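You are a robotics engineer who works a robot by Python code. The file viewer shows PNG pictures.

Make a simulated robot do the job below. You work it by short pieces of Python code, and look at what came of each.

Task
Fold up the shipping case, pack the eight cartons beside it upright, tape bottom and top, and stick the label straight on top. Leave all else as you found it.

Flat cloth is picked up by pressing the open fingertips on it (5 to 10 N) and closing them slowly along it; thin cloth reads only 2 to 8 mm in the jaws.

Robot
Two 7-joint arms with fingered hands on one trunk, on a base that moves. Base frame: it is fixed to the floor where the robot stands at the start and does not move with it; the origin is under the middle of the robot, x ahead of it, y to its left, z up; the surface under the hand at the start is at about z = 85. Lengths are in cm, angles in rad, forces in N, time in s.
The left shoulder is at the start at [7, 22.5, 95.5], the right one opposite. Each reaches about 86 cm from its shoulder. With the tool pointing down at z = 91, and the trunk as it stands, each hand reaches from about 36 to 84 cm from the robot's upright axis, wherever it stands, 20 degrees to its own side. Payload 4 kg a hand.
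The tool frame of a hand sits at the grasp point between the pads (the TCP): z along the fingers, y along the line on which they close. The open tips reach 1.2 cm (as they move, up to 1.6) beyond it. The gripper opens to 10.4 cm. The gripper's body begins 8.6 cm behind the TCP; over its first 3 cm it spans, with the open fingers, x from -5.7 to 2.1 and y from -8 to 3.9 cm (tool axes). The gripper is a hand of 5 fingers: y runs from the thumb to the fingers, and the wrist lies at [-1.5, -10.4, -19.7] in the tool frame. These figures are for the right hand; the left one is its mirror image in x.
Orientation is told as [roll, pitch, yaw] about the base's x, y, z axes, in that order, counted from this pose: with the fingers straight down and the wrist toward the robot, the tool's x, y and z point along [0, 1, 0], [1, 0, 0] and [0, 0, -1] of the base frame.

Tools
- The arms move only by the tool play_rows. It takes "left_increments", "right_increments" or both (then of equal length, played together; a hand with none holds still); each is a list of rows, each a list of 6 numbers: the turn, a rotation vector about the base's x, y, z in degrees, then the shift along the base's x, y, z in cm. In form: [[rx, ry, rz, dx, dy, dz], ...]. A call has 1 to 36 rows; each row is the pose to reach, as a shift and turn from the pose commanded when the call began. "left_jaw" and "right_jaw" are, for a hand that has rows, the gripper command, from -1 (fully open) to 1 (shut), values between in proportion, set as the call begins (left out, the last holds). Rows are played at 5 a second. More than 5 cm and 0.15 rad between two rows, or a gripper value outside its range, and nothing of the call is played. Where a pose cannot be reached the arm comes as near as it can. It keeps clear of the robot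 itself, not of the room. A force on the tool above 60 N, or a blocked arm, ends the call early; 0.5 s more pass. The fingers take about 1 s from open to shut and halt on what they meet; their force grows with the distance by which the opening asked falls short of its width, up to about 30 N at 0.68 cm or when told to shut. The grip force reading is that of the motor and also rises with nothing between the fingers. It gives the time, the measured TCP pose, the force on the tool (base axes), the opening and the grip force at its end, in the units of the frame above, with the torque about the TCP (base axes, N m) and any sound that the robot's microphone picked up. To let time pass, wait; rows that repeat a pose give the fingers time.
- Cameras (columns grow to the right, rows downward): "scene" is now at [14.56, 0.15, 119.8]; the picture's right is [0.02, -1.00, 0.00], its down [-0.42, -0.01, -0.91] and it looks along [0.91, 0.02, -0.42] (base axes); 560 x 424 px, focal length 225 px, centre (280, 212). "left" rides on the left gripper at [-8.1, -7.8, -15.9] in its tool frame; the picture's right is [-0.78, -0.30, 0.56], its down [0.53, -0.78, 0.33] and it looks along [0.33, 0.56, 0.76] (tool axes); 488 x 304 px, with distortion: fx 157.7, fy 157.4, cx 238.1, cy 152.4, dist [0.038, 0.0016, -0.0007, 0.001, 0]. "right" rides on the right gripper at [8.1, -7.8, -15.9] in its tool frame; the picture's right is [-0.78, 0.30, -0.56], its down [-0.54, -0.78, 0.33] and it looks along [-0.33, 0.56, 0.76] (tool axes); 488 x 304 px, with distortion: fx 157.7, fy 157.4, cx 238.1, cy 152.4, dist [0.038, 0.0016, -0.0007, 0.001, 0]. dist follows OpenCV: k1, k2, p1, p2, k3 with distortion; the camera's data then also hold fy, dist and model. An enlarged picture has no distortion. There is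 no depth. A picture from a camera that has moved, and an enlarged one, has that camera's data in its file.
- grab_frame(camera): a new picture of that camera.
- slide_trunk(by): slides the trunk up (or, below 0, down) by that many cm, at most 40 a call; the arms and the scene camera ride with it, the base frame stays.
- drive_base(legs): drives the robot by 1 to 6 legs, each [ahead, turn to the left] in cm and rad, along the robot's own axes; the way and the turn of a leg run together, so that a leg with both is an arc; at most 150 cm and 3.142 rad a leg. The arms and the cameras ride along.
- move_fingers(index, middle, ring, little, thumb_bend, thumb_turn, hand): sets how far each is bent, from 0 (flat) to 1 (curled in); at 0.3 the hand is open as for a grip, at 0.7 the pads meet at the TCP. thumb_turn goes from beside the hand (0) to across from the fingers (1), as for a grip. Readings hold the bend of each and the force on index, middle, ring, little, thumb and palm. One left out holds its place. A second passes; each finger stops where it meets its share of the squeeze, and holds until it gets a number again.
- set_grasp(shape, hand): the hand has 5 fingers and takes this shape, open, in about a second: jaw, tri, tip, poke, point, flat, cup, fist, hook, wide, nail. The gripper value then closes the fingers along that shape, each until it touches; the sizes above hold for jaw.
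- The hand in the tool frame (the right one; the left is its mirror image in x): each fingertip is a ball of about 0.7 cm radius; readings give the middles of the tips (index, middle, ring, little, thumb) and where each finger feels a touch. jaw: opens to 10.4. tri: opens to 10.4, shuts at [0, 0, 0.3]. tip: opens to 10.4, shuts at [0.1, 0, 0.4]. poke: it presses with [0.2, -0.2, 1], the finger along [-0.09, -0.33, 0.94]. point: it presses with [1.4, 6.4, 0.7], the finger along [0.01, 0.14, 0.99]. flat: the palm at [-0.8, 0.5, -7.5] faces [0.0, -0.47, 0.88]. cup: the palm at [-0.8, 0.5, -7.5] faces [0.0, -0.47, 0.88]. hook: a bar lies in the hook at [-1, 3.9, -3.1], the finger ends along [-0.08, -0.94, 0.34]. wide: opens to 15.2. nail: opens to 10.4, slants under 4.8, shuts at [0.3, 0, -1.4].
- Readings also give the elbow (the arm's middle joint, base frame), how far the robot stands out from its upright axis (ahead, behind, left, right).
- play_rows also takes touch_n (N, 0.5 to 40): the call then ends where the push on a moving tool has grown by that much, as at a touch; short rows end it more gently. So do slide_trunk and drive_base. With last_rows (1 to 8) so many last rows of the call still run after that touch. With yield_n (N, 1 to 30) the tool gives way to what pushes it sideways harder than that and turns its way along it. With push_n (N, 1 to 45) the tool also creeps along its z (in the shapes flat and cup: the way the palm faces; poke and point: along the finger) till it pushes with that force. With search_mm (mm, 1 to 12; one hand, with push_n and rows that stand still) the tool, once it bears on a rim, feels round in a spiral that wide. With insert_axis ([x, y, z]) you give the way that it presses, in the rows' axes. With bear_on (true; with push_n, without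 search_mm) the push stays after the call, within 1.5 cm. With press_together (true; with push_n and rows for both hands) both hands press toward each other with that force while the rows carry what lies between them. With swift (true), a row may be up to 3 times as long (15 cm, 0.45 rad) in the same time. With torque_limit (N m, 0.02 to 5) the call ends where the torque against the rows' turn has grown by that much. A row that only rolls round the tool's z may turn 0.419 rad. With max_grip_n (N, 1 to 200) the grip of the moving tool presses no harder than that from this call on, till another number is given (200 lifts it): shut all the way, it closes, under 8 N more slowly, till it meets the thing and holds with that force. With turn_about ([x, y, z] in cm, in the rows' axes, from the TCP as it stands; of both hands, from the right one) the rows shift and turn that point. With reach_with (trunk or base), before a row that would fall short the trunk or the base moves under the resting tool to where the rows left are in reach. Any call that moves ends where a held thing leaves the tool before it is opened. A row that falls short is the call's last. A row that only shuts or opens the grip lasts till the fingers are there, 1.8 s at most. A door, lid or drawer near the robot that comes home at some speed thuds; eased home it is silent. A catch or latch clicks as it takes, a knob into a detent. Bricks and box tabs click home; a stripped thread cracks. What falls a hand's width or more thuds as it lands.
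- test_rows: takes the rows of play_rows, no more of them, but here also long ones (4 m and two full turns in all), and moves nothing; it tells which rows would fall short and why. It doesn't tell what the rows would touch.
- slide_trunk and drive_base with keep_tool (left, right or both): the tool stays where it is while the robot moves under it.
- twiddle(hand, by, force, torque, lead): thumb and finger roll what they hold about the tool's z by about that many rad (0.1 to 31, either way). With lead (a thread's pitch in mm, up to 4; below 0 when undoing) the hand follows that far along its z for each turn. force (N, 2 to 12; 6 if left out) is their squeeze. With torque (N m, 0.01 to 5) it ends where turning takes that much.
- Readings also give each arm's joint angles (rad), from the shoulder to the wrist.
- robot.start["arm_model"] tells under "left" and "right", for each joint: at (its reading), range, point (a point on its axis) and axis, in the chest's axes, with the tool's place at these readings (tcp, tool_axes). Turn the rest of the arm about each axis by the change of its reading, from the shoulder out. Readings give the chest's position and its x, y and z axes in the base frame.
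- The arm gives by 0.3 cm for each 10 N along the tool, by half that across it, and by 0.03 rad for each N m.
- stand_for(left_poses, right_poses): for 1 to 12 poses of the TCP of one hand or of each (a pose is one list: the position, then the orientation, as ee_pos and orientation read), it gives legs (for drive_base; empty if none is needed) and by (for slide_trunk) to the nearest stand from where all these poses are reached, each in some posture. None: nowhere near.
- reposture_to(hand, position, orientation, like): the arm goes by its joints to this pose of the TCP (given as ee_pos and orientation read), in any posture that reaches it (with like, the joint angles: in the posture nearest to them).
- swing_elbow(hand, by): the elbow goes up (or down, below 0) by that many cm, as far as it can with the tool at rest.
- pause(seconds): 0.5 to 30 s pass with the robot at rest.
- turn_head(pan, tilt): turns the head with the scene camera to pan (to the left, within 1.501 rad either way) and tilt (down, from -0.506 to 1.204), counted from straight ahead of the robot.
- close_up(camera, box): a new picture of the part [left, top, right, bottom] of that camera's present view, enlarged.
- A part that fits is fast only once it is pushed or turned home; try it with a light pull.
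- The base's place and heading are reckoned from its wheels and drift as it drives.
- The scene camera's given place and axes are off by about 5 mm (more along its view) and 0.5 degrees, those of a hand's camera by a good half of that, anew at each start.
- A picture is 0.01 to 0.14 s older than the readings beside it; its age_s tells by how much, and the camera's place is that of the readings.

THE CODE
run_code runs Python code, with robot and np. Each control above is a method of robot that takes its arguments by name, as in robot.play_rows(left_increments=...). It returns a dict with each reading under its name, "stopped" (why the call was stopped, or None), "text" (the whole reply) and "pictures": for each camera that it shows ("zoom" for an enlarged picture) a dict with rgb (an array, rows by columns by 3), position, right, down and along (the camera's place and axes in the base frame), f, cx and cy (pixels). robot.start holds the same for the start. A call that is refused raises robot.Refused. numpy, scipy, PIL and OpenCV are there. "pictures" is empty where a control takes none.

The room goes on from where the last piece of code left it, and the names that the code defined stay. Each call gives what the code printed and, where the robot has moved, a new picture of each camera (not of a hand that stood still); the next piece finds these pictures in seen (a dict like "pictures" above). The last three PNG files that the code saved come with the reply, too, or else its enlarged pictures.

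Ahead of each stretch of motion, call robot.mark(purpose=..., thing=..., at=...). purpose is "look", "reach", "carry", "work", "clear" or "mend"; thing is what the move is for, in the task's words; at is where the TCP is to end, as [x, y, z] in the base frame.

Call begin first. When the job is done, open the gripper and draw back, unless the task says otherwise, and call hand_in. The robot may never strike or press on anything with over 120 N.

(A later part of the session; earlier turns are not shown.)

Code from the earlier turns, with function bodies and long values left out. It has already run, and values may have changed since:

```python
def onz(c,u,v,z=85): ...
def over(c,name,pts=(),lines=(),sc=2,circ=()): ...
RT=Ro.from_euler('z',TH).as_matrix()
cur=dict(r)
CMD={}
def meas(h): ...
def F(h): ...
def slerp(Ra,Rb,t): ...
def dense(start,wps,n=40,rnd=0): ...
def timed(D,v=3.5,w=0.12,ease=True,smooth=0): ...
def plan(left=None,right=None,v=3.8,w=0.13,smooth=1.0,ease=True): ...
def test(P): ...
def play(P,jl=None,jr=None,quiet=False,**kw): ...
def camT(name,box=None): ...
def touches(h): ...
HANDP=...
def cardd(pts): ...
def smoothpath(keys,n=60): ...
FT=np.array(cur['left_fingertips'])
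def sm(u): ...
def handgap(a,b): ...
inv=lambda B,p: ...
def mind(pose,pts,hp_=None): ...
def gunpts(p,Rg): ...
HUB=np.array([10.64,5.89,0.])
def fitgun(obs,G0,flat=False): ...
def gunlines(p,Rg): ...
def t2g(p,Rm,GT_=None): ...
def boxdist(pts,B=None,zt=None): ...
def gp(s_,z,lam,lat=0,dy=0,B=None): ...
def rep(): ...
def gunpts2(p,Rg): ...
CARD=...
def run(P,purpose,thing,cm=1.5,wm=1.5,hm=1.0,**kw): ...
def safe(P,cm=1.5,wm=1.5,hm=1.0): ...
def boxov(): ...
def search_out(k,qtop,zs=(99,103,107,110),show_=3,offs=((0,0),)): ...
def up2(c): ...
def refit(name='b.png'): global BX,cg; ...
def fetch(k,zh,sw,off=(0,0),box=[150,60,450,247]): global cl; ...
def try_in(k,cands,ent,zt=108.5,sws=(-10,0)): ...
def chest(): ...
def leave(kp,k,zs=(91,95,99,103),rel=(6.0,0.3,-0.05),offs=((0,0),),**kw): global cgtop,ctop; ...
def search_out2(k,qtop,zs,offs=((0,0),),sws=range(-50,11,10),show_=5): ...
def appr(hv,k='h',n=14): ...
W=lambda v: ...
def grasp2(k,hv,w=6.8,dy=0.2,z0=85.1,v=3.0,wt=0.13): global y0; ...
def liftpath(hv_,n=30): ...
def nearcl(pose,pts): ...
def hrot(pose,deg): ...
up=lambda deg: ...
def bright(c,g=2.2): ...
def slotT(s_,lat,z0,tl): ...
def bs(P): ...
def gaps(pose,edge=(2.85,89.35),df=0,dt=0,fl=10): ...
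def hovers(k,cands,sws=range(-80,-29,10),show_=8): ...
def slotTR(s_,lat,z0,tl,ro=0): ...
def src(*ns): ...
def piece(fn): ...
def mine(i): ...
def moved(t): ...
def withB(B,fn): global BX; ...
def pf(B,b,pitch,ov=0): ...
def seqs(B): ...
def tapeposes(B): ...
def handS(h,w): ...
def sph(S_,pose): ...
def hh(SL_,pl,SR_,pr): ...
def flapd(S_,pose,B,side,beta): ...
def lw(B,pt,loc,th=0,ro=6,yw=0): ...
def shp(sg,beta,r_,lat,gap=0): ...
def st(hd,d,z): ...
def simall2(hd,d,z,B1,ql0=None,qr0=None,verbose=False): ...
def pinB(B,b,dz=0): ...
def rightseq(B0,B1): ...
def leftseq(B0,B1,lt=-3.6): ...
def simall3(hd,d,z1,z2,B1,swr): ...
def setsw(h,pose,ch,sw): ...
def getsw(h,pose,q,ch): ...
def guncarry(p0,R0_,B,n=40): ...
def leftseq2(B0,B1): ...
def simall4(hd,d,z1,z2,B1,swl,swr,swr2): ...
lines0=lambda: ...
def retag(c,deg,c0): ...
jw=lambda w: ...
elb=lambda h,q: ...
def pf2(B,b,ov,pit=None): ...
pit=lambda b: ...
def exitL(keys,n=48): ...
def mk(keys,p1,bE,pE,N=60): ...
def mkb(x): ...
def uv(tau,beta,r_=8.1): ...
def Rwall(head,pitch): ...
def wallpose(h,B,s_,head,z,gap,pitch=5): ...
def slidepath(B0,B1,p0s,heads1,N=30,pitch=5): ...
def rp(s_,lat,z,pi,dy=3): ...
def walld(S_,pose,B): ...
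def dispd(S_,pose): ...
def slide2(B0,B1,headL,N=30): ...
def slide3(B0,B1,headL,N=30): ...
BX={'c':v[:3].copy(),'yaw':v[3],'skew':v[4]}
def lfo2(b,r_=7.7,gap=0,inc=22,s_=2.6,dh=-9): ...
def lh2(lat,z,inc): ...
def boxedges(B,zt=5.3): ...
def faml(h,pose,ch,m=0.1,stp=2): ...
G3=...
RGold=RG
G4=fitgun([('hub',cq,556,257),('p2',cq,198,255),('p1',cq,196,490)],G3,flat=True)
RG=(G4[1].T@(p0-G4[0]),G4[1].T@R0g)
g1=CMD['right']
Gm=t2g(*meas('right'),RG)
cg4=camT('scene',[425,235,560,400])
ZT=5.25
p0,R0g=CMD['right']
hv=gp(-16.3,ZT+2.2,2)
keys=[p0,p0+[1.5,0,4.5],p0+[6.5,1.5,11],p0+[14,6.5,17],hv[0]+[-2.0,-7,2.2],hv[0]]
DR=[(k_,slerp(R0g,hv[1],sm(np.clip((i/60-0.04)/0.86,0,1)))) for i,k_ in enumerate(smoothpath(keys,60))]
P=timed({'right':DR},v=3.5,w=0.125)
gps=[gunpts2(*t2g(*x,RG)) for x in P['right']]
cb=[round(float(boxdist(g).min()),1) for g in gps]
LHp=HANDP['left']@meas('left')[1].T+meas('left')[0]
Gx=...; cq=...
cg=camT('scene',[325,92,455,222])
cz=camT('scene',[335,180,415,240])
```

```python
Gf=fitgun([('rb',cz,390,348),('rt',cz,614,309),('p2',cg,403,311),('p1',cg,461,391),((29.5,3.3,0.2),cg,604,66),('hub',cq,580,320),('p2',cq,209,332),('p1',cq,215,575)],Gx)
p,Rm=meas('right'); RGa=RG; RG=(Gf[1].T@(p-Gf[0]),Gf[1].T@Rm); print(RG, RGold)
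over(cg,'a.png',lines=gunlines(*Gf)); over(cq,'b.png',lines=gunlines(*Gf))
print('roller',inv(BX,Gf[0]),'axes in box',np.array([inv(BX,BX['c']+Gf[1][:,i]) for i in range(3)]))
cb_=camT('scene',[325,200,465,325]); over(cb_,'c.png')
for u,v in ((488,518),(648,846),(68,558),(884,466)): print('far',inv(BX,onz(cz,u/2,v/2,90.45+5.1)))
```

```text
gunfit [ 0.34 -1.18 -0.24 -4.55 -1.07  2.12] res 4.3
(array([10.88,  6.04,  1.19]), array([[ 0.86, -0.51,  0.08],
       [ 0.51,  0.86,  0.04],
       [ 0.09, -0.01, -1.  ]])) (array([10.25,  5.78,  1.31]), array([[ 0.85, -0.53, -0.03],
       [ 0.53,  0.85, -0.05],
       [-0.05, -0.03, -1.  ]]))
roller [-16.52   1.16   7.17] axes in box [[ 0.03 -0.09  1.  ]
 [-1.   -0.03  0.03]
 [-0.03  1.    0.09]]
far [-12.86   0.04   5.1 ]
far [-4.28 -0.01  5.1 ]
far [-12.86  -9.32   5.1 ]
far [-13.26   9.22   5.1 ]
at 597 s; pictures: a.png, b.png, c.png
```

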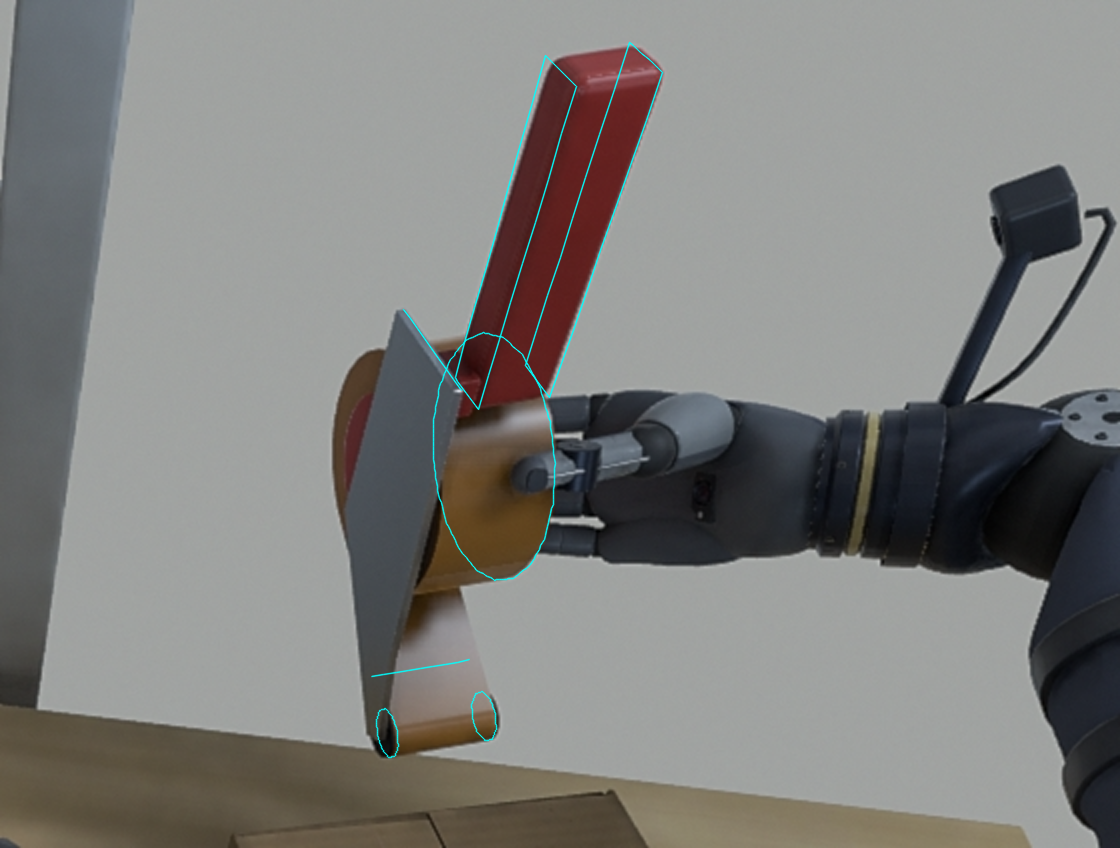

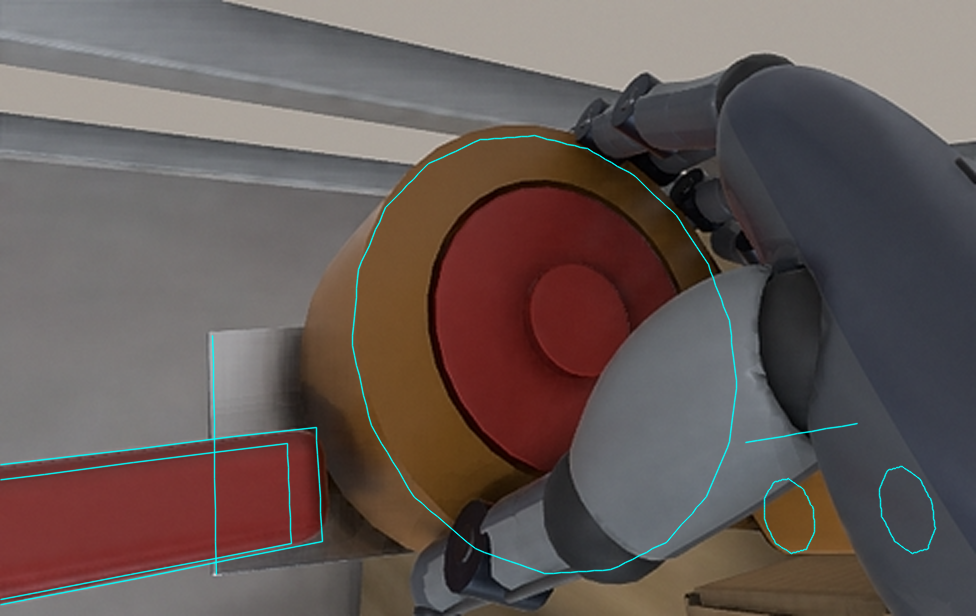

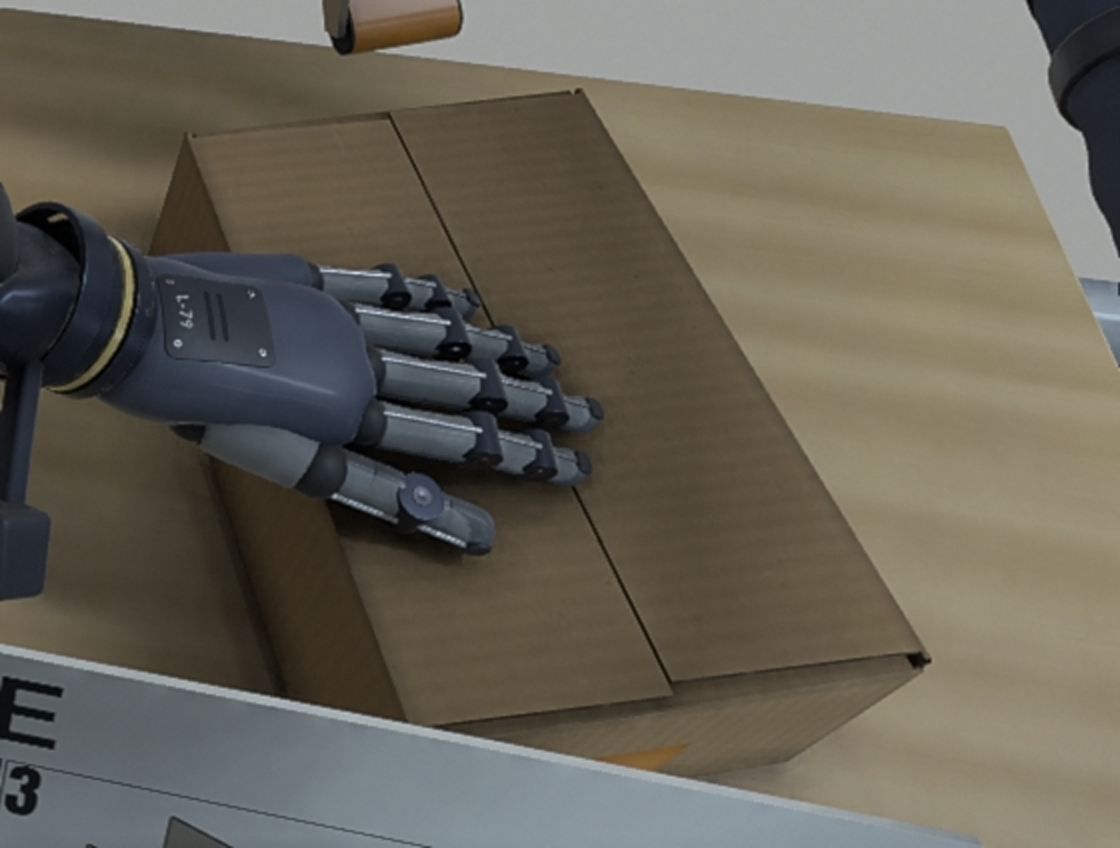

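```python
for u,v in ((672,682),(672,697),(928,660),(425,724),(578,490)): print('near',inv(BX,onz(cb_,u/2,v/2,90.45+5.1)))
ZT=5.1; ZL=0.6; DY=1.2
P=plan(right=[gp(-15.9,ZT+0.5,0,lat=0.15,dy=1.0),gp(-15.5,ZL,-2,lat=0.1,dy=DY)],v=2.4)
print([round(float(boxdist(gunpts2(*t2g(*x,RG))).min()),1) for x in P['right']])
P2={'right':[gp(s_,ZL,-2,lat=0.1,dy=DY) for s_ in (-15.2,-14.9,-14.6,-14.35,-14.1,-13.9)]}
print(test({'right':P['right']+P2['right']+[gp(-13.6,ZL,-2,dy=DY)]}))
r=run(P,'reach','tape on the top of the shipping case')
if r is not None and not r['stopped']:
    r=run(P2,'work','tape on the top of the shipping case',touch_n=3.5); rep()
cq=camT('right',[200,170,400,304]); over(cq,'c.png',lines=gunlines(*t2g(*meas('right'),RG)))
```

```text
near [12.49  0.07  5.1 ]
near [12.96 -0.18  5.1 ]
near [12.8  9.1  5.1]
near [12.84 -8.77  5.1 ]
near [5.44 0.11 5.1 ]
[2.7, 2.4, 2.2, 2.1]
every row is in reach
right 0.1 card/wall/hand/err (2.7, 21.5, 37.2, 0.0) q_end [ 0.9   0.48 -0.28  0.52  1.84 -1.38  0.42] 
r p [ 88.73 -27.92 101.63] err [-0.11  0.06 -0.08] 0.3deg F [-0.02  0.51 -4.7 ] w 9.91 ff [21.8, 15.4, 4.4, 0.0, 38.3, 0.0] el [ 54.53 -45.37 110.68] q [0.885, 0.475, -0.265, 0.536, 1.829, -1.37, 0.424]
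right 0.1 card/wall/hand/err (2.6, 21.1, 36.6, 0.0) q_end [ 0.8   0.51 -0.25  0.68  1.85 -1.36  0.49] 
r p [ 87.43 -28.33 101.68] err [ 0.12  0.12 -0.03] 0.7deg F [ 3.53  1.29 -3.9 ] w 9.94 ff [23.1, 16.0, 4.5, 0.0, 37.9, 0.0] el [ 53.09 -46.97 109.22] q [0.792, 0.51, -0.241, 0.691, 1.845, -1.347, 0.482]
roller [-14.16   0.02   0.5 ] F(s,lat,z) [-3.75 -0.2   0.2 ] tq [-0.02 -0.   -0.37] L [ 1.88  0.21 12.7 ] None
at 600 s; pictures: scene, right, left, c.png
```

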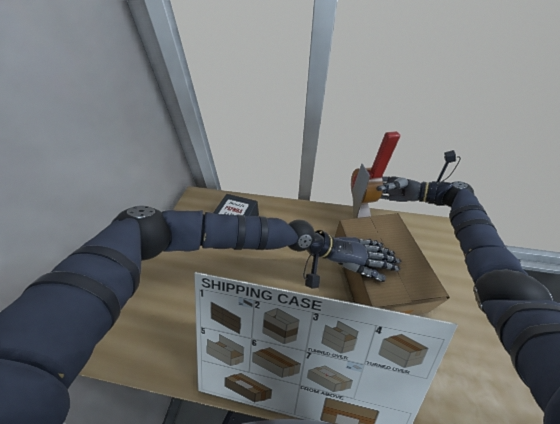

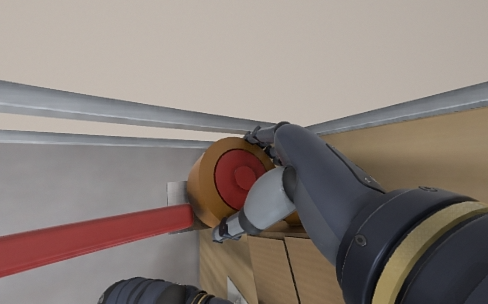

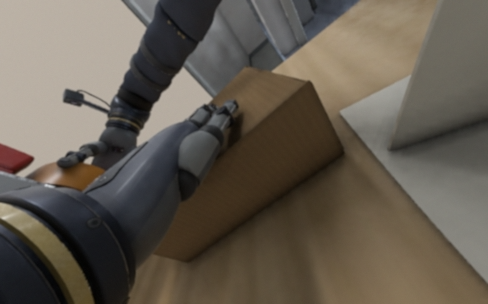

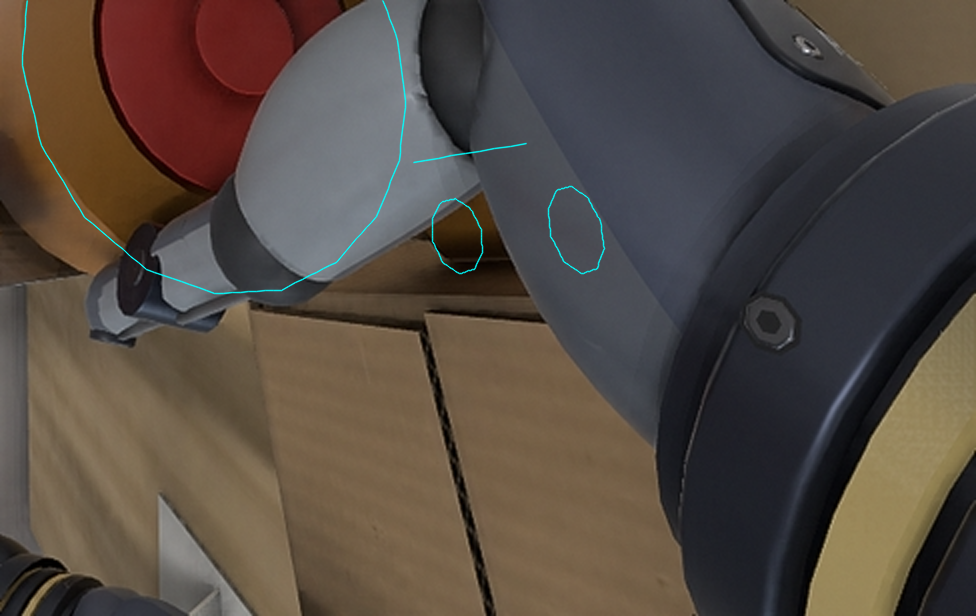

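```python
P={'right':[gp(-13.65,ZL+dz,-2,lat=0.1,dy=DY) for dz in (0,0,0.4,1.0,1.7,2.3,2.7,2.8)]}
r=run(P,'work','tape on the top of the shipping case',quiet=True); rep()
cq=camT('right',[200,170,400,304]); over(cq,'c.png',lines=gunlines(*t2g(*meas('right'),RG))); print(r['text'][-400:])
```

```text
right 0.1 card/wall/hand/err (3.1, 20.9, 35.9, 0.0) q_end [ 0.77  0.55 -0.24  0.82  1.85 -1.35  0.59] 
roller [-14.21  -0.06   3.23] F(s,lat,z) [-5.55 -0.   -0.4 ] tq [-0.04 -0.02 -0.59] L [ 2.2  -0.28 13.8 ] None
  >> heard: rip, rip
.08, -39.71, 109.1]
right joints allow a turn about the tool's z of: [0.698, -0.873]
trunk travel left (down, up): [-77.4, 16.6]
robot x, y, heading: [20.12, -11.16, 0.318]
stands out: [72.8, 27.0, 32.3, 52.4]
chest position: [19.96, -11.2, 127.88]
chest axes: [[0.9491, 0.315, -0.0002], [-0.315, 0.9491, -0.0005], [0.0001, 0.0005, 1.0]]
head pan, tilt: [0.002, 0.848]
heard: rip, rip
stops so far: 3
at 602 s; pictures: scene, right, c.png
```

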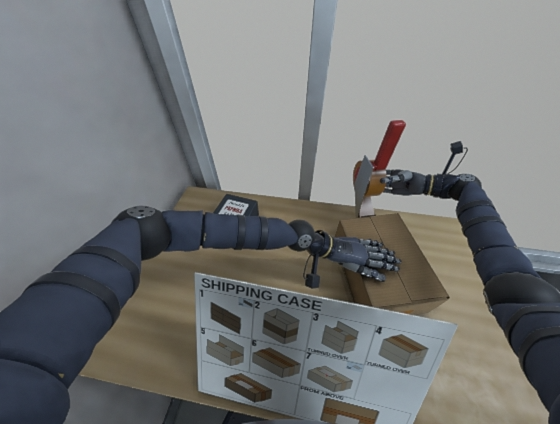

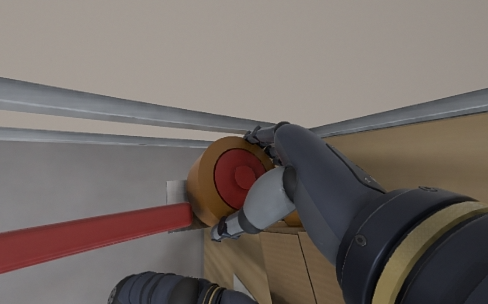

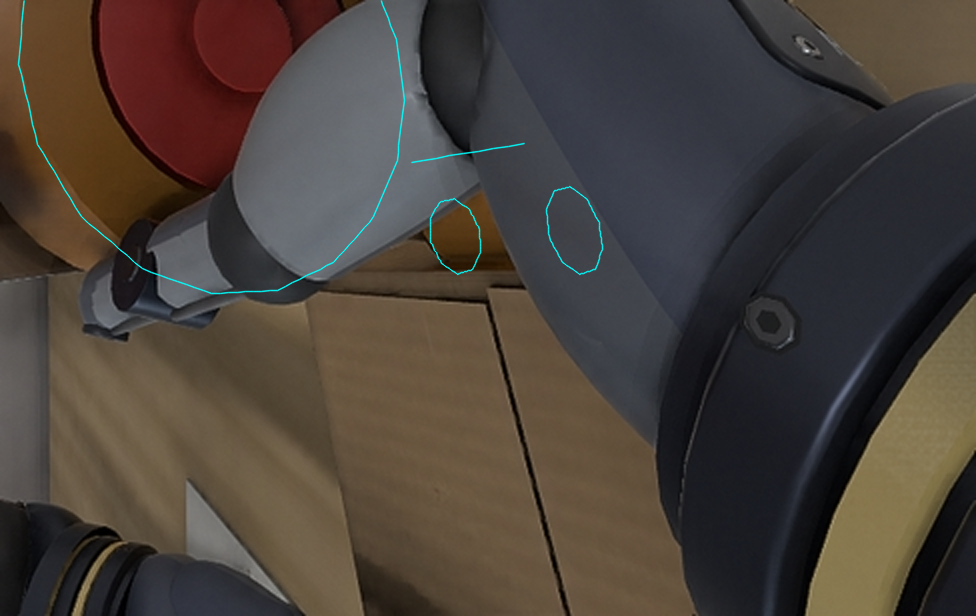

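```python
keys=[(-13.65,3.4,-2),(-13.72,4.35,-2),(-13.77,5.25,-2),(-13.63,5.7,-1.5),(-13.15,5.9,-1),(-12.2,5.9,0.5),(-11,5.88,2),(-9.3,5.88,4)]
Kp=smoothpath(keys,60)
D={'right':[gp(s_,z,l,lat=0.1+0.1*sm(min(1,i/40)),dy=DY*(1-0.8*sm(i/59))) for i,(s_,z,l) in enumerate(Kp)]}
P=timed(D,v=0.9,w=0.05); print(len(P['right']))
print('gap',handgap(meas('left'),P['right'][-1]))
r=run(P,'work','tape on the top seam',quiet=True); rep()
Gm=t2g(*meas('right'),RG)
cz=camT('scene',[335,185,455,275]); over(cz,'b.png',lines=gunlines(*Gm)); cg=camT('scene',[340,100,490,250]); over(cg,'a.png',lines=gunlines(*Gm))
cq=camT('right',[120,110,330,241]); over(cq,'c.png',lines=gunlines(*Gm))
```

```text
10
gap 15.722826998265674
right 0.1 card/wall/hand/err (4.0, 16.2, 30.9, 0.0) q_end [ 0.52  0.68 -0.15  1.21  1.96 -1.25  0.66] 
roller [-9.39  0.12  6.06] F(s,lat,z) [-0.51  0.8   4.1 ] tq [-0.02 -0.11  0.16] L [ 1.38  0.34 13.5 ] None
  >> heard: rip
at 604 s; pictures: scene, right, left, b.png, a.png, c.png
```

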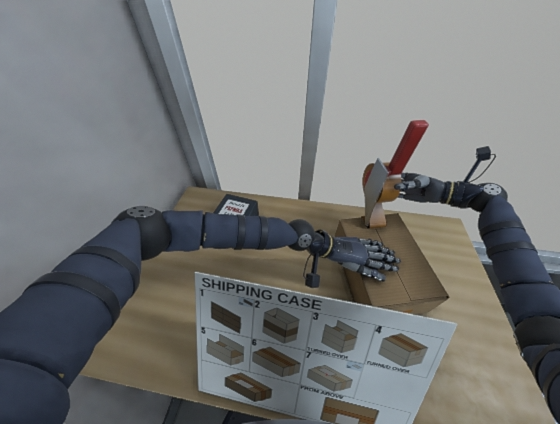

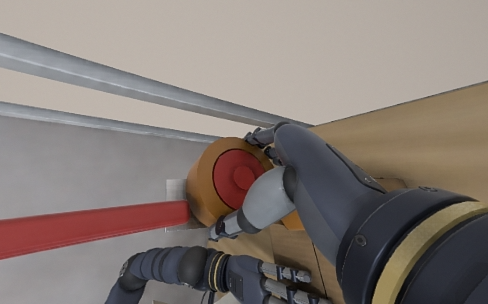

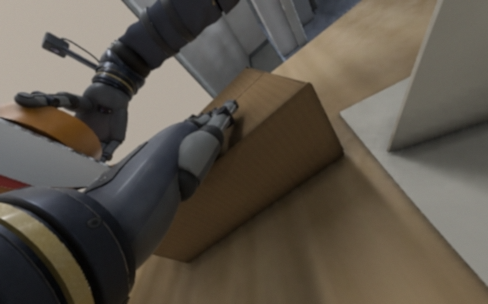

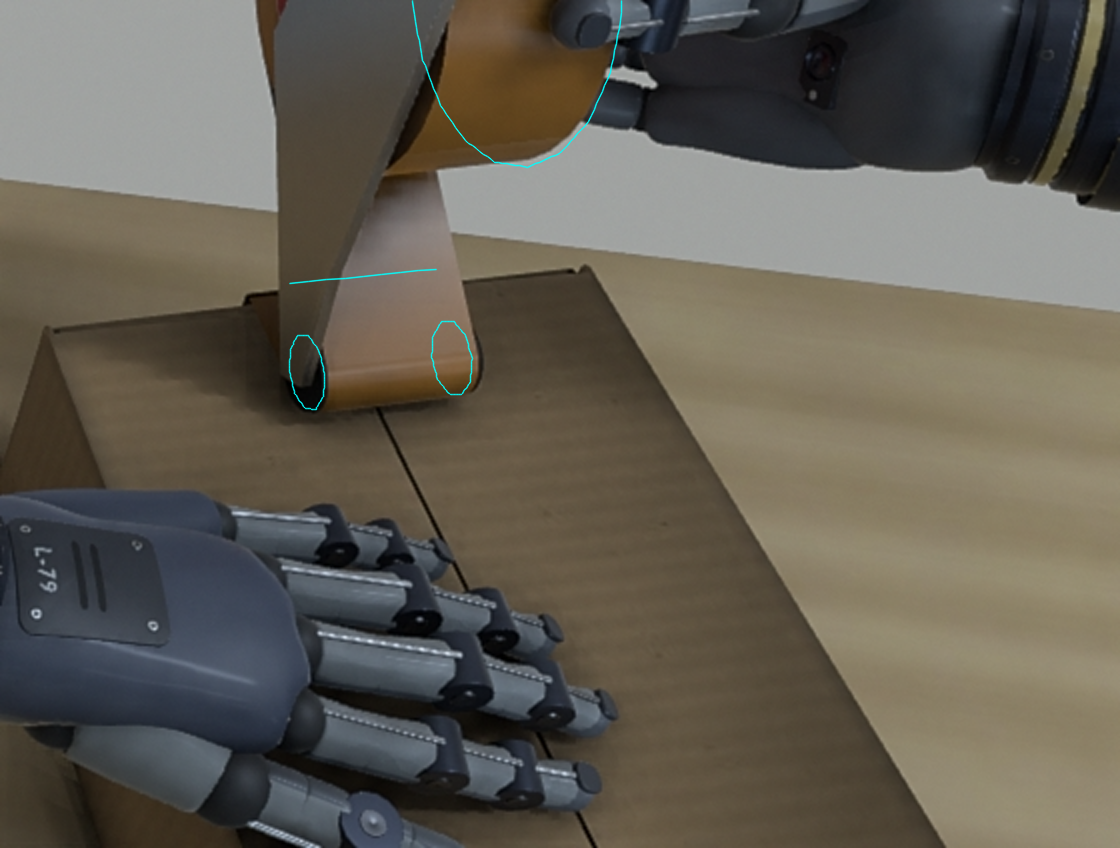

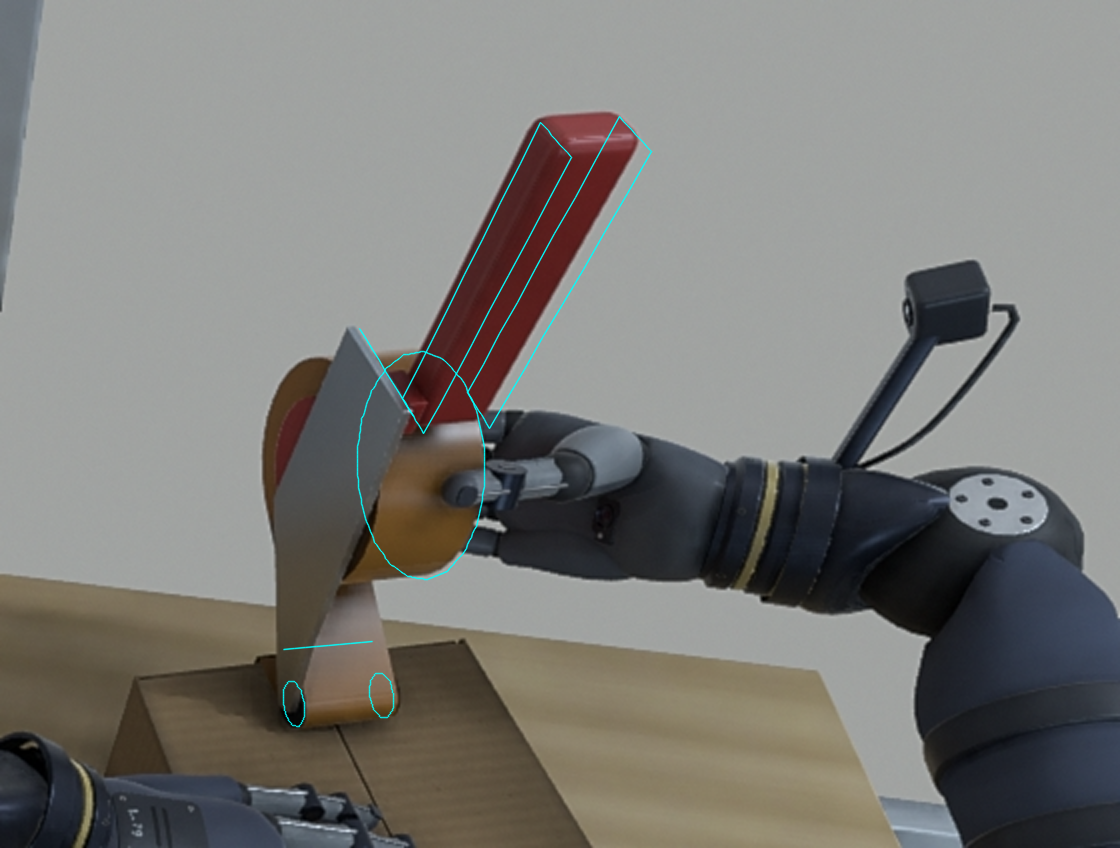

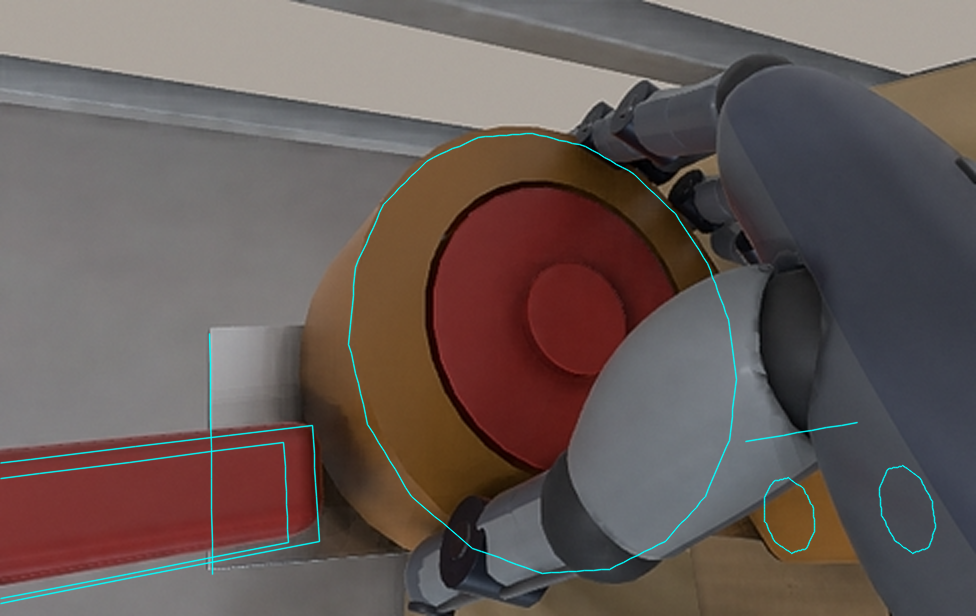

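```python
r=run({'right':[gp(-9.3,5.72,4,lat=0.15,dy=0.2),gp(-9.25,5.62,4,lat=0.1,dy=0.2)]},'work','tape on the top seam',quiet=True); rep()
KL=smoothpath([(1.25,4.1,10.5),(1.2,5.2,10.8),(0.7,6.0,11.5),(-2.2,6.25,14),(-5.0,6.05,16),(-5.6,5.4,17),(-5.6,4.4,17)],60)
DL=[lh2(*k) for k in KL]
DR=dense(CMD['right'],[gp(-5.6,5.6,8,lat=-0.15,dy=0)],n=59)
P=timed({'left':DL,'right':DR},v=1.6,w=0.06); print(len(P['left']))
print('gun-left gap',[mind(P['left'][i],gunpts(*t2g(*P['right'][i],RG)),HANDP['left']) for i in range(len(P['left']))])
print(safe(P))
print([inv(BX,P['left'][-1][0]+P['left'][-1][1]@f).round(1).tolist() for f in FT])
```

```text
right 0.1 card/wall/hand/err (6.8, 16.7, 30.8, 0.0) q_end [ 0.52  0.67 -0.14  1.19  1.95 -1.26  0.65] 
roller [-9.3  -0.    5.98] F(s,lat,z) [-0.81  0.17  8.3 ] tq [-0.07 -0.13  0.3 ] L [ 1.59 -1.54 11.2 ] None
8
gun-left gap [np.float64(8.6), np.float64(8.3), np.float64(9.0), np.float64(10.0), np.float64(11.0), np.float64(12.0), np.float64(12.2), np.float64(12.1)]
left 0.1 card/wall/hand/err (2.9, 13.3, 5.1, 0.0) q_end [ 1.39  0.27 -1.97  1.65  1.67 -0.33 -0.4 ] 
right 0.1 card/wall/hand/err (7.1, 14.7, 27.1, 0.0) q_end [ 0.33  0.71 -0.03  1.39  2.01 -1.21  0.62] 
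True
[[4.6, -7.2, 4.8], [2.6, -5.6, 4.4], [0.2, -6.2, 4.8], [-2.3, -8.4, 5.4], [6.9, -11.8, 6.2]]
at 605 s; pictures: scene, left
```

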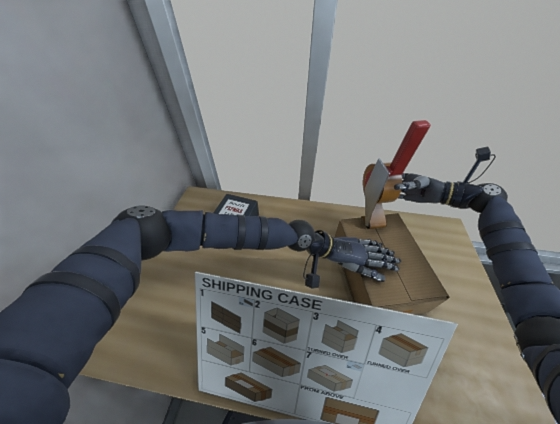

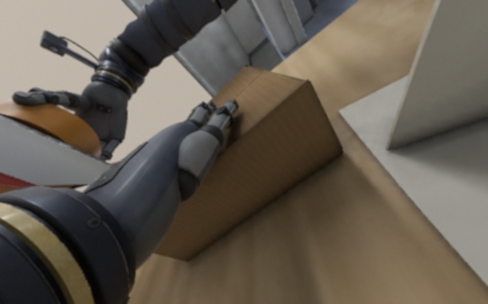

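```python
r=run(P,'work','tape on the top seam'); rep()
Gm=t2g(*meas('right'),RG)
cz=camT('scene',[335,185,455,275]); over(cz,'b.png',lines=gunlines(*Gm)); cl=camT('left',[60,40,330,220]); over(cl,'a.png',lines=gunlines(*Gm))
print([None if t is None else inv(BX,t) for t in touches('left')])
```

```text
left 0.1 card/wall/hand/err (2.9, 13.3, 5.1, 0.0) q_end [ 1.39  0.27 -1.97  1.65  1.67 -0.33 -0.4 ] 
right 0.1 card/wall/hand/err (7.1, 14.7, 27.1, 0.0) q_end [ 0.33  0.71 -0.03  1.39  2.01 -1.21  0.62] 
l p [ 60.95 -18.99  91.25] err [ 0.02 -0.19  0.32] 1.4deg F [0.57 1.13 9.  ] w 0.0 ff [1.0, 3.9, 3.9, 0.1, 0.0, 0.1] el [ 50.78  22.18 121.26] q [1.382, 0.286, -1.958, 1.658, 1.686, -0.316, -0.435]
r p [ 77.58 -31.18 107.94] err [0.13 0.18 0.27] 0.8deg F [ 0.38 -0.16  4.5 ] w 9.92 ff [21.9, 13.9, 3.4, 0.0, 39.5, 0.1] el [ 42.3  -54.48 105.13] q [0.34, 0.71, -0.04, 1.396, 1.995, -1.208, 0.649]
  >> heard: rip, rip
roller [-5.61 -0.24  5.93] F(s,lat,z) [-0.32  0.26  8.6 ] tq [-0.03 -0.05  0.32] L [-0.88 -0.91  9.  ] None
  >> heard: rip, rip
[array([ 4.74, -7.02,  4.96]), array([ 2.6 , -5.47,  4.93]), array([ 0.31, -6.06,  4.92]), None, None]
at 607 s; pictures: scene, right, left, b.png, a.png
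```

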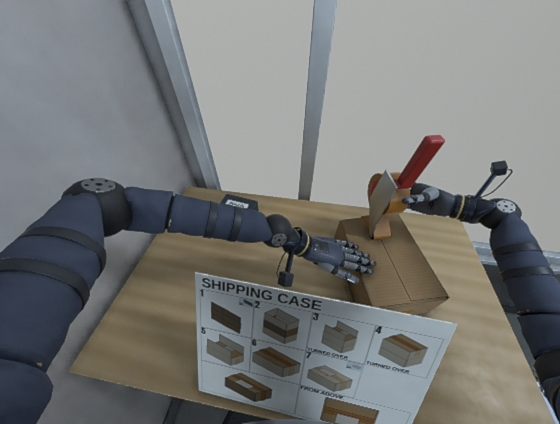

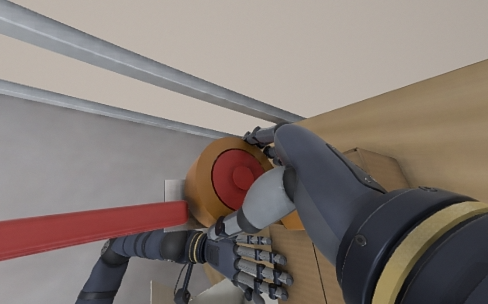

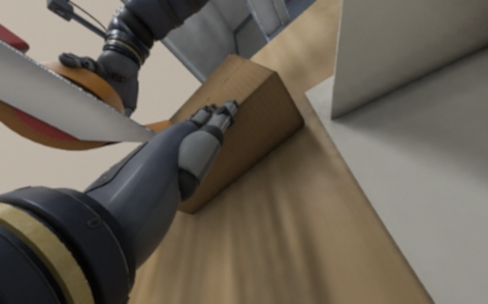

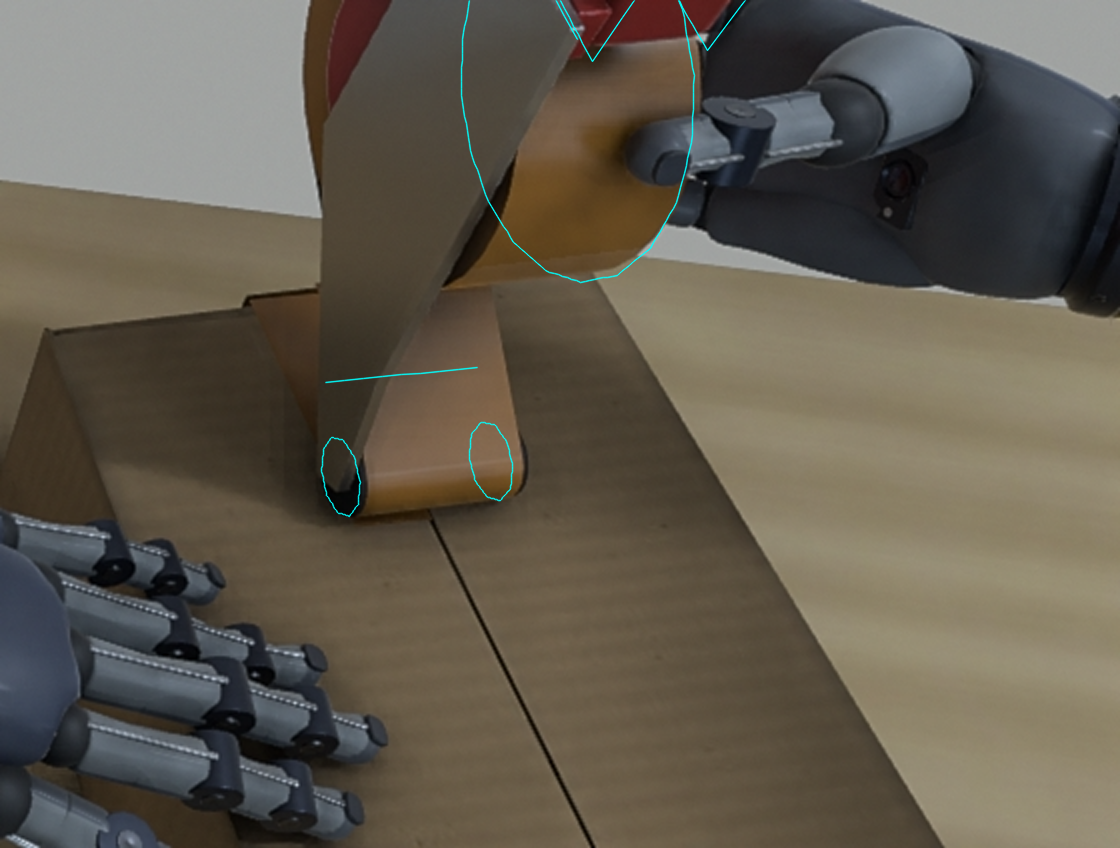

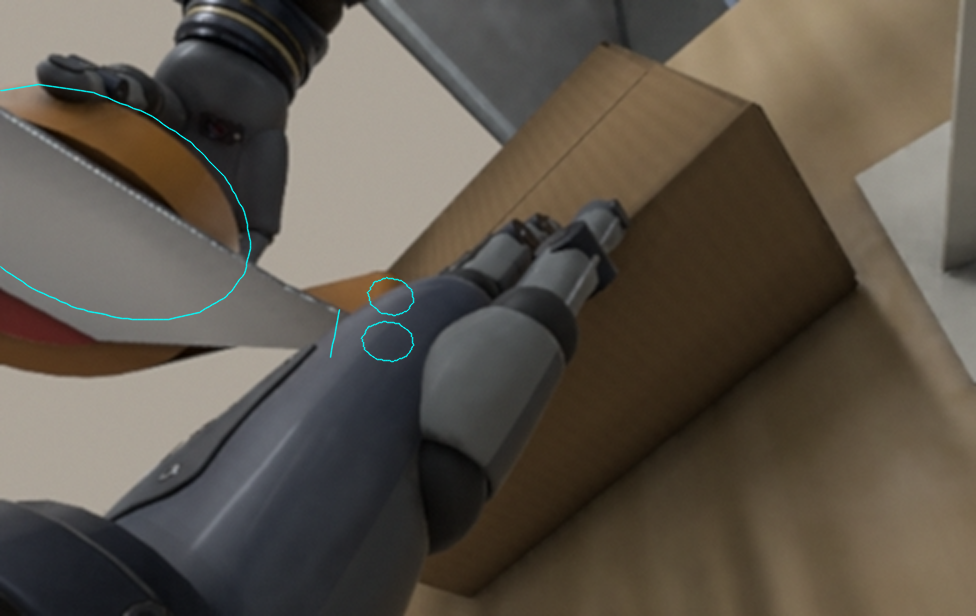

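```python
keys=[(-5.6,5.6,8),(0,5.62,14),(5,5.65,21),(9.5,5.68,29)]
Kp=smoothpath(keys,60)
DR=[gp(s_,z,l,lat=-0.15-0.1*sm(min(1,i/20))) for i,(s_,z,l) in enumerate(Kp)]
P=timed({'right':DR},v=1.6,w=0.06); print(len(P['right']))
print('card',[cardd(gunpts2(*t2g(*x,RG))).min().round(1) for x in P['right']])
print('gun-left gap',[mind(meas('left'),gunpts(*t2g(*x,RG)),HANDP['left']) for x in P['right']])
r=run(P,'work','tape on the top seam'); rep()
Gm=t2g(*meas('right'),RG)
cz=camT('scene',[335,180,515,330]); over(cz,'b.png',lines=gunlines(*Gm)); cl=camT('left',[90,0,330,150]); over(cl,'a.png',lines=gunlines(*Gm))
cq=camT('right',[120,110,330,241]); over(cq,'c.png',lines=gunlines(*Gm))
```

```text
14
card [np.float64(24.7), np.float64(23.1), np.float64(21.6), np.float64(20.0), np.float64(18.4), np.float64(16.8), np.float64(15.3), np.float64(13.7), np.float64(12.1), np.float64(10.5), np.float64(8.9), np.float64(7.3), np.float64(5.7), np.float64(5.0)]
gun-left gap [np.float64(11.8), np.float64(11.5), np.float64(11.4), np.float64(11.3), np.float64(11.4), np.float64(11.6), np.float64(12.0), np.float64(12.4), np.float64(12.8), np.float64(13.0), np.float64(13.2), np.float64(13.6), np.float64(14.1), np.float64(14.4)]
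right 0.1 card/wall/hand/err (9.3, 12.6, 11.3, 0.0) q_end [-0.35  0.57  0.53  1.85  2.24 -1.31  0.25] 
r p [ 58.88 -37.05 108.83] err [ 0.15 -0.06  0.26] 0.5deg F [0.62 0.11 7.3 ] w 9.92 ff [22.4, 12.0, 3.6, 0.1, 37.8, 0.0] el [ 24.18 -54.5  101.69] q [-0.347, 0.564, 0.531, 1.857, 2.244, -1.314, 0.251]
  >> heard: rip, rip, rip
roller [ 9.27 -0.16  5.94] F(s,lat,z) [-0.63  0.08 11.4 ] tq [ 0.02 -0.04 -0.21] L [-0.38  1.07 11.6 ] None
  >> heard: rip, rip, rip
at 611 s; pictures: scene, right, b.png, a.png, c.png
```

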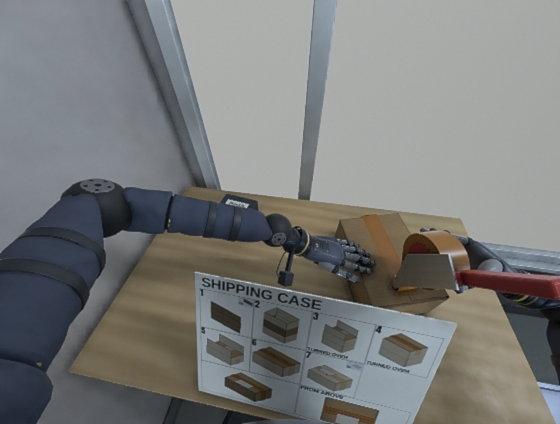

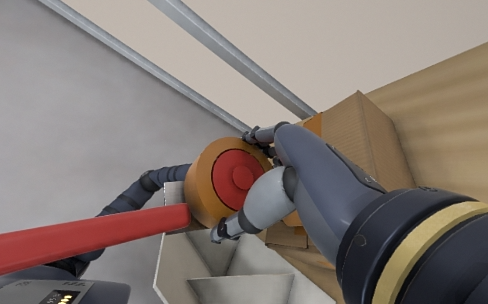

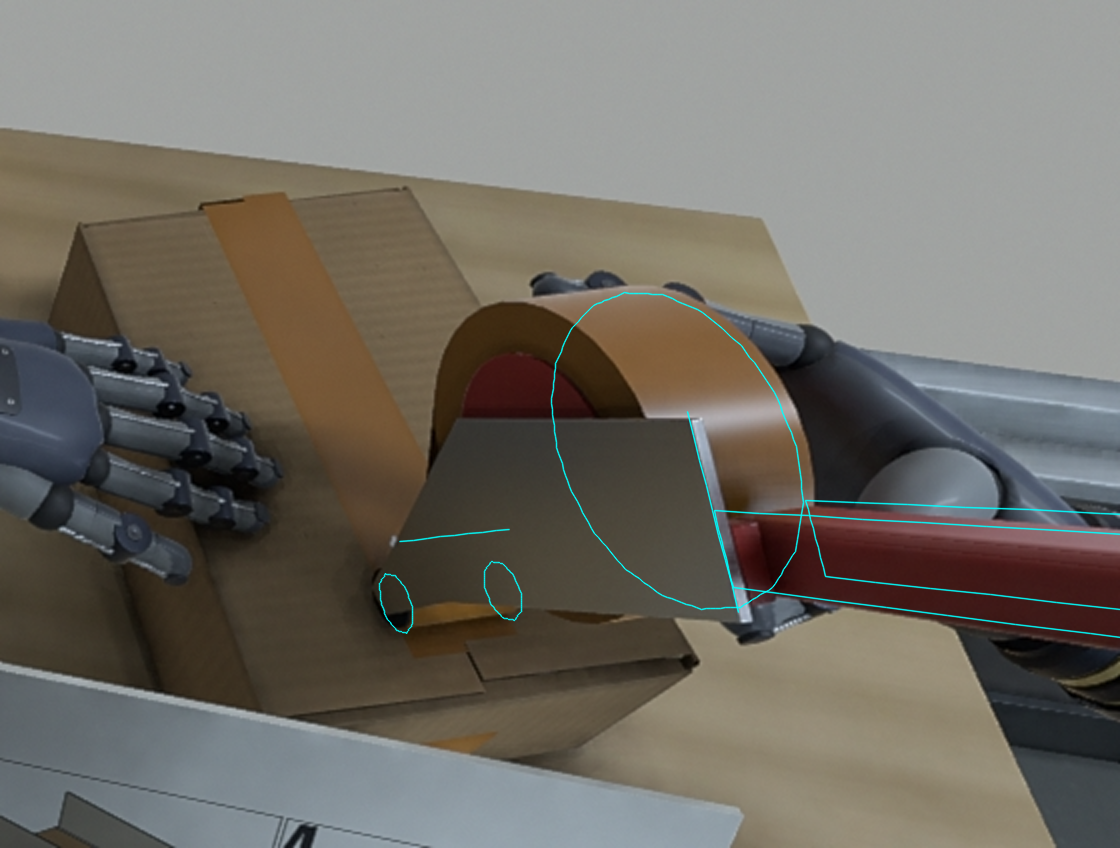

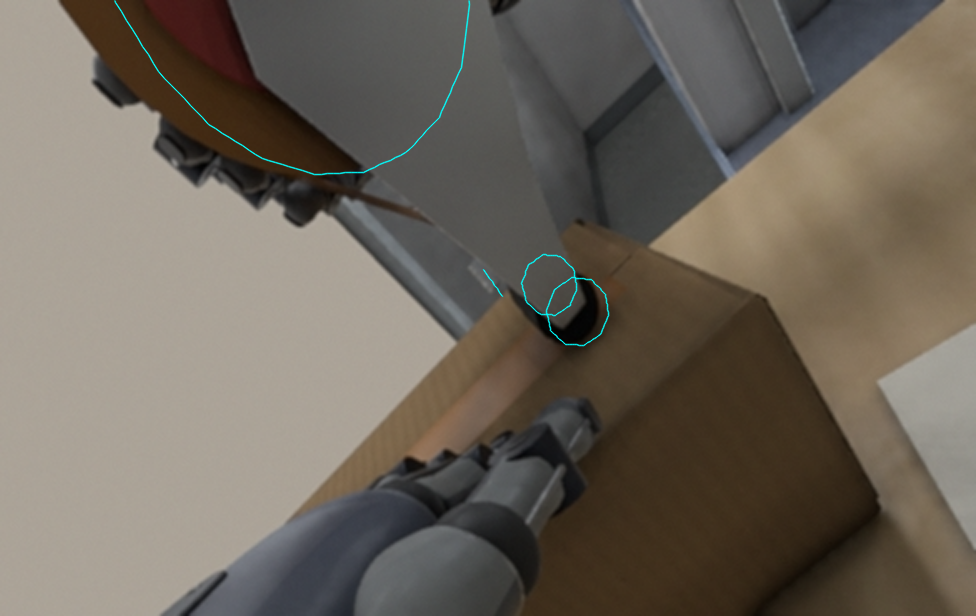

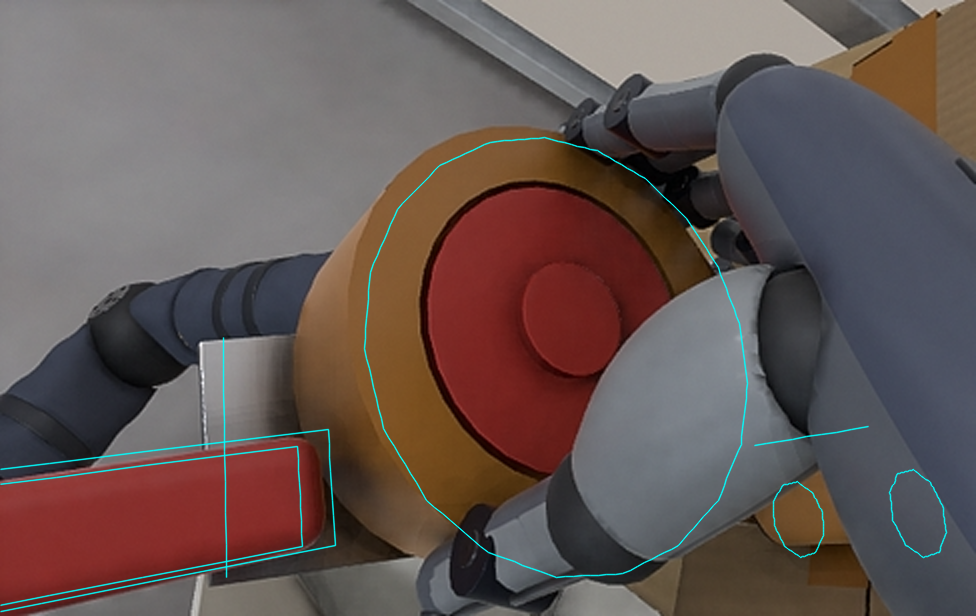

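```python
for u,v in ((80,225),(406,187),(698,660),(484,692),(290,716),(466,642),(413,657),(515,635),(205,208),(287,193)): print(inv(BX,onz(cz,u/2,v/2,90.45+5.1)))
Gf=fitgun([('hub',cq,572,319),('p2',cq,202,343),('p1',cq,210,586),('p2',cz,697,419),('p1',cz,746,621),((0,0,-2.35),cz,391,599),((0,0,-2.35),cl,567,310)],Gm)
p,Rm=meas('right'); RGn=(Gf[1].T@(p-Gf[0]),Gf[1].T@Rm); print(RGn)
print('roller',inv(BX,Gf[0]),'axes in box',np.array([inv(BX,BX['c']+Gf[1][:,i]) for i in range(3)]))
gc=t2g(*CMD['right'],RGn); print('cmd',inv(BX,gc[0]),np.array([inv(BX,BX['c']+gc[1][:,i]) for i in range(3)]))
cs=camT('scene',[380,215,560,350]); over(cs,'b.png',lines=gunlines(*Gf),pts=[CARD[-1],CARD[0]])
```

```text
[-12.72  -9.29   5.1 ]
[-13.21   9.07   5.1 ]
[12.73  9.18  5.1 ]
[12.93 -0.16  5.1 ]
[12.92 -8.31  5.1 ]
[10.91  0.11  5.1 ]
[11.24 -2.35  5.1 ]
[10.86  2.28  5.1 ]
[-13.07  -2.29   5.1 ]
[-13.56   2.49   5.1 ]
gunfit [ 0.17  0.35  0.43  0.43 -1.54  1.96] res 2.0
(array([10.5 ,  5.85,  1.48]), array([[ 0.84, -0.54,  0.06],
       [ 0.53,  0.84,  0.07],
       [ 0.09,  0.03, -1.  ]]))
roller [ 9.   -0.44  6.37] axes in box [[ 0.52  0.02  0.86]
 [-0.86 -0.03  0.52]
 [-0.03  1.    0.  ]]
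cmd [ 9.23 -0.53  6.11] [[ 0.51  0.02  0.86]
 [-0.86 -0.03  0.51]
 [-0.03  1.    0.  ]]
at 611 s; pictures: b.png
```

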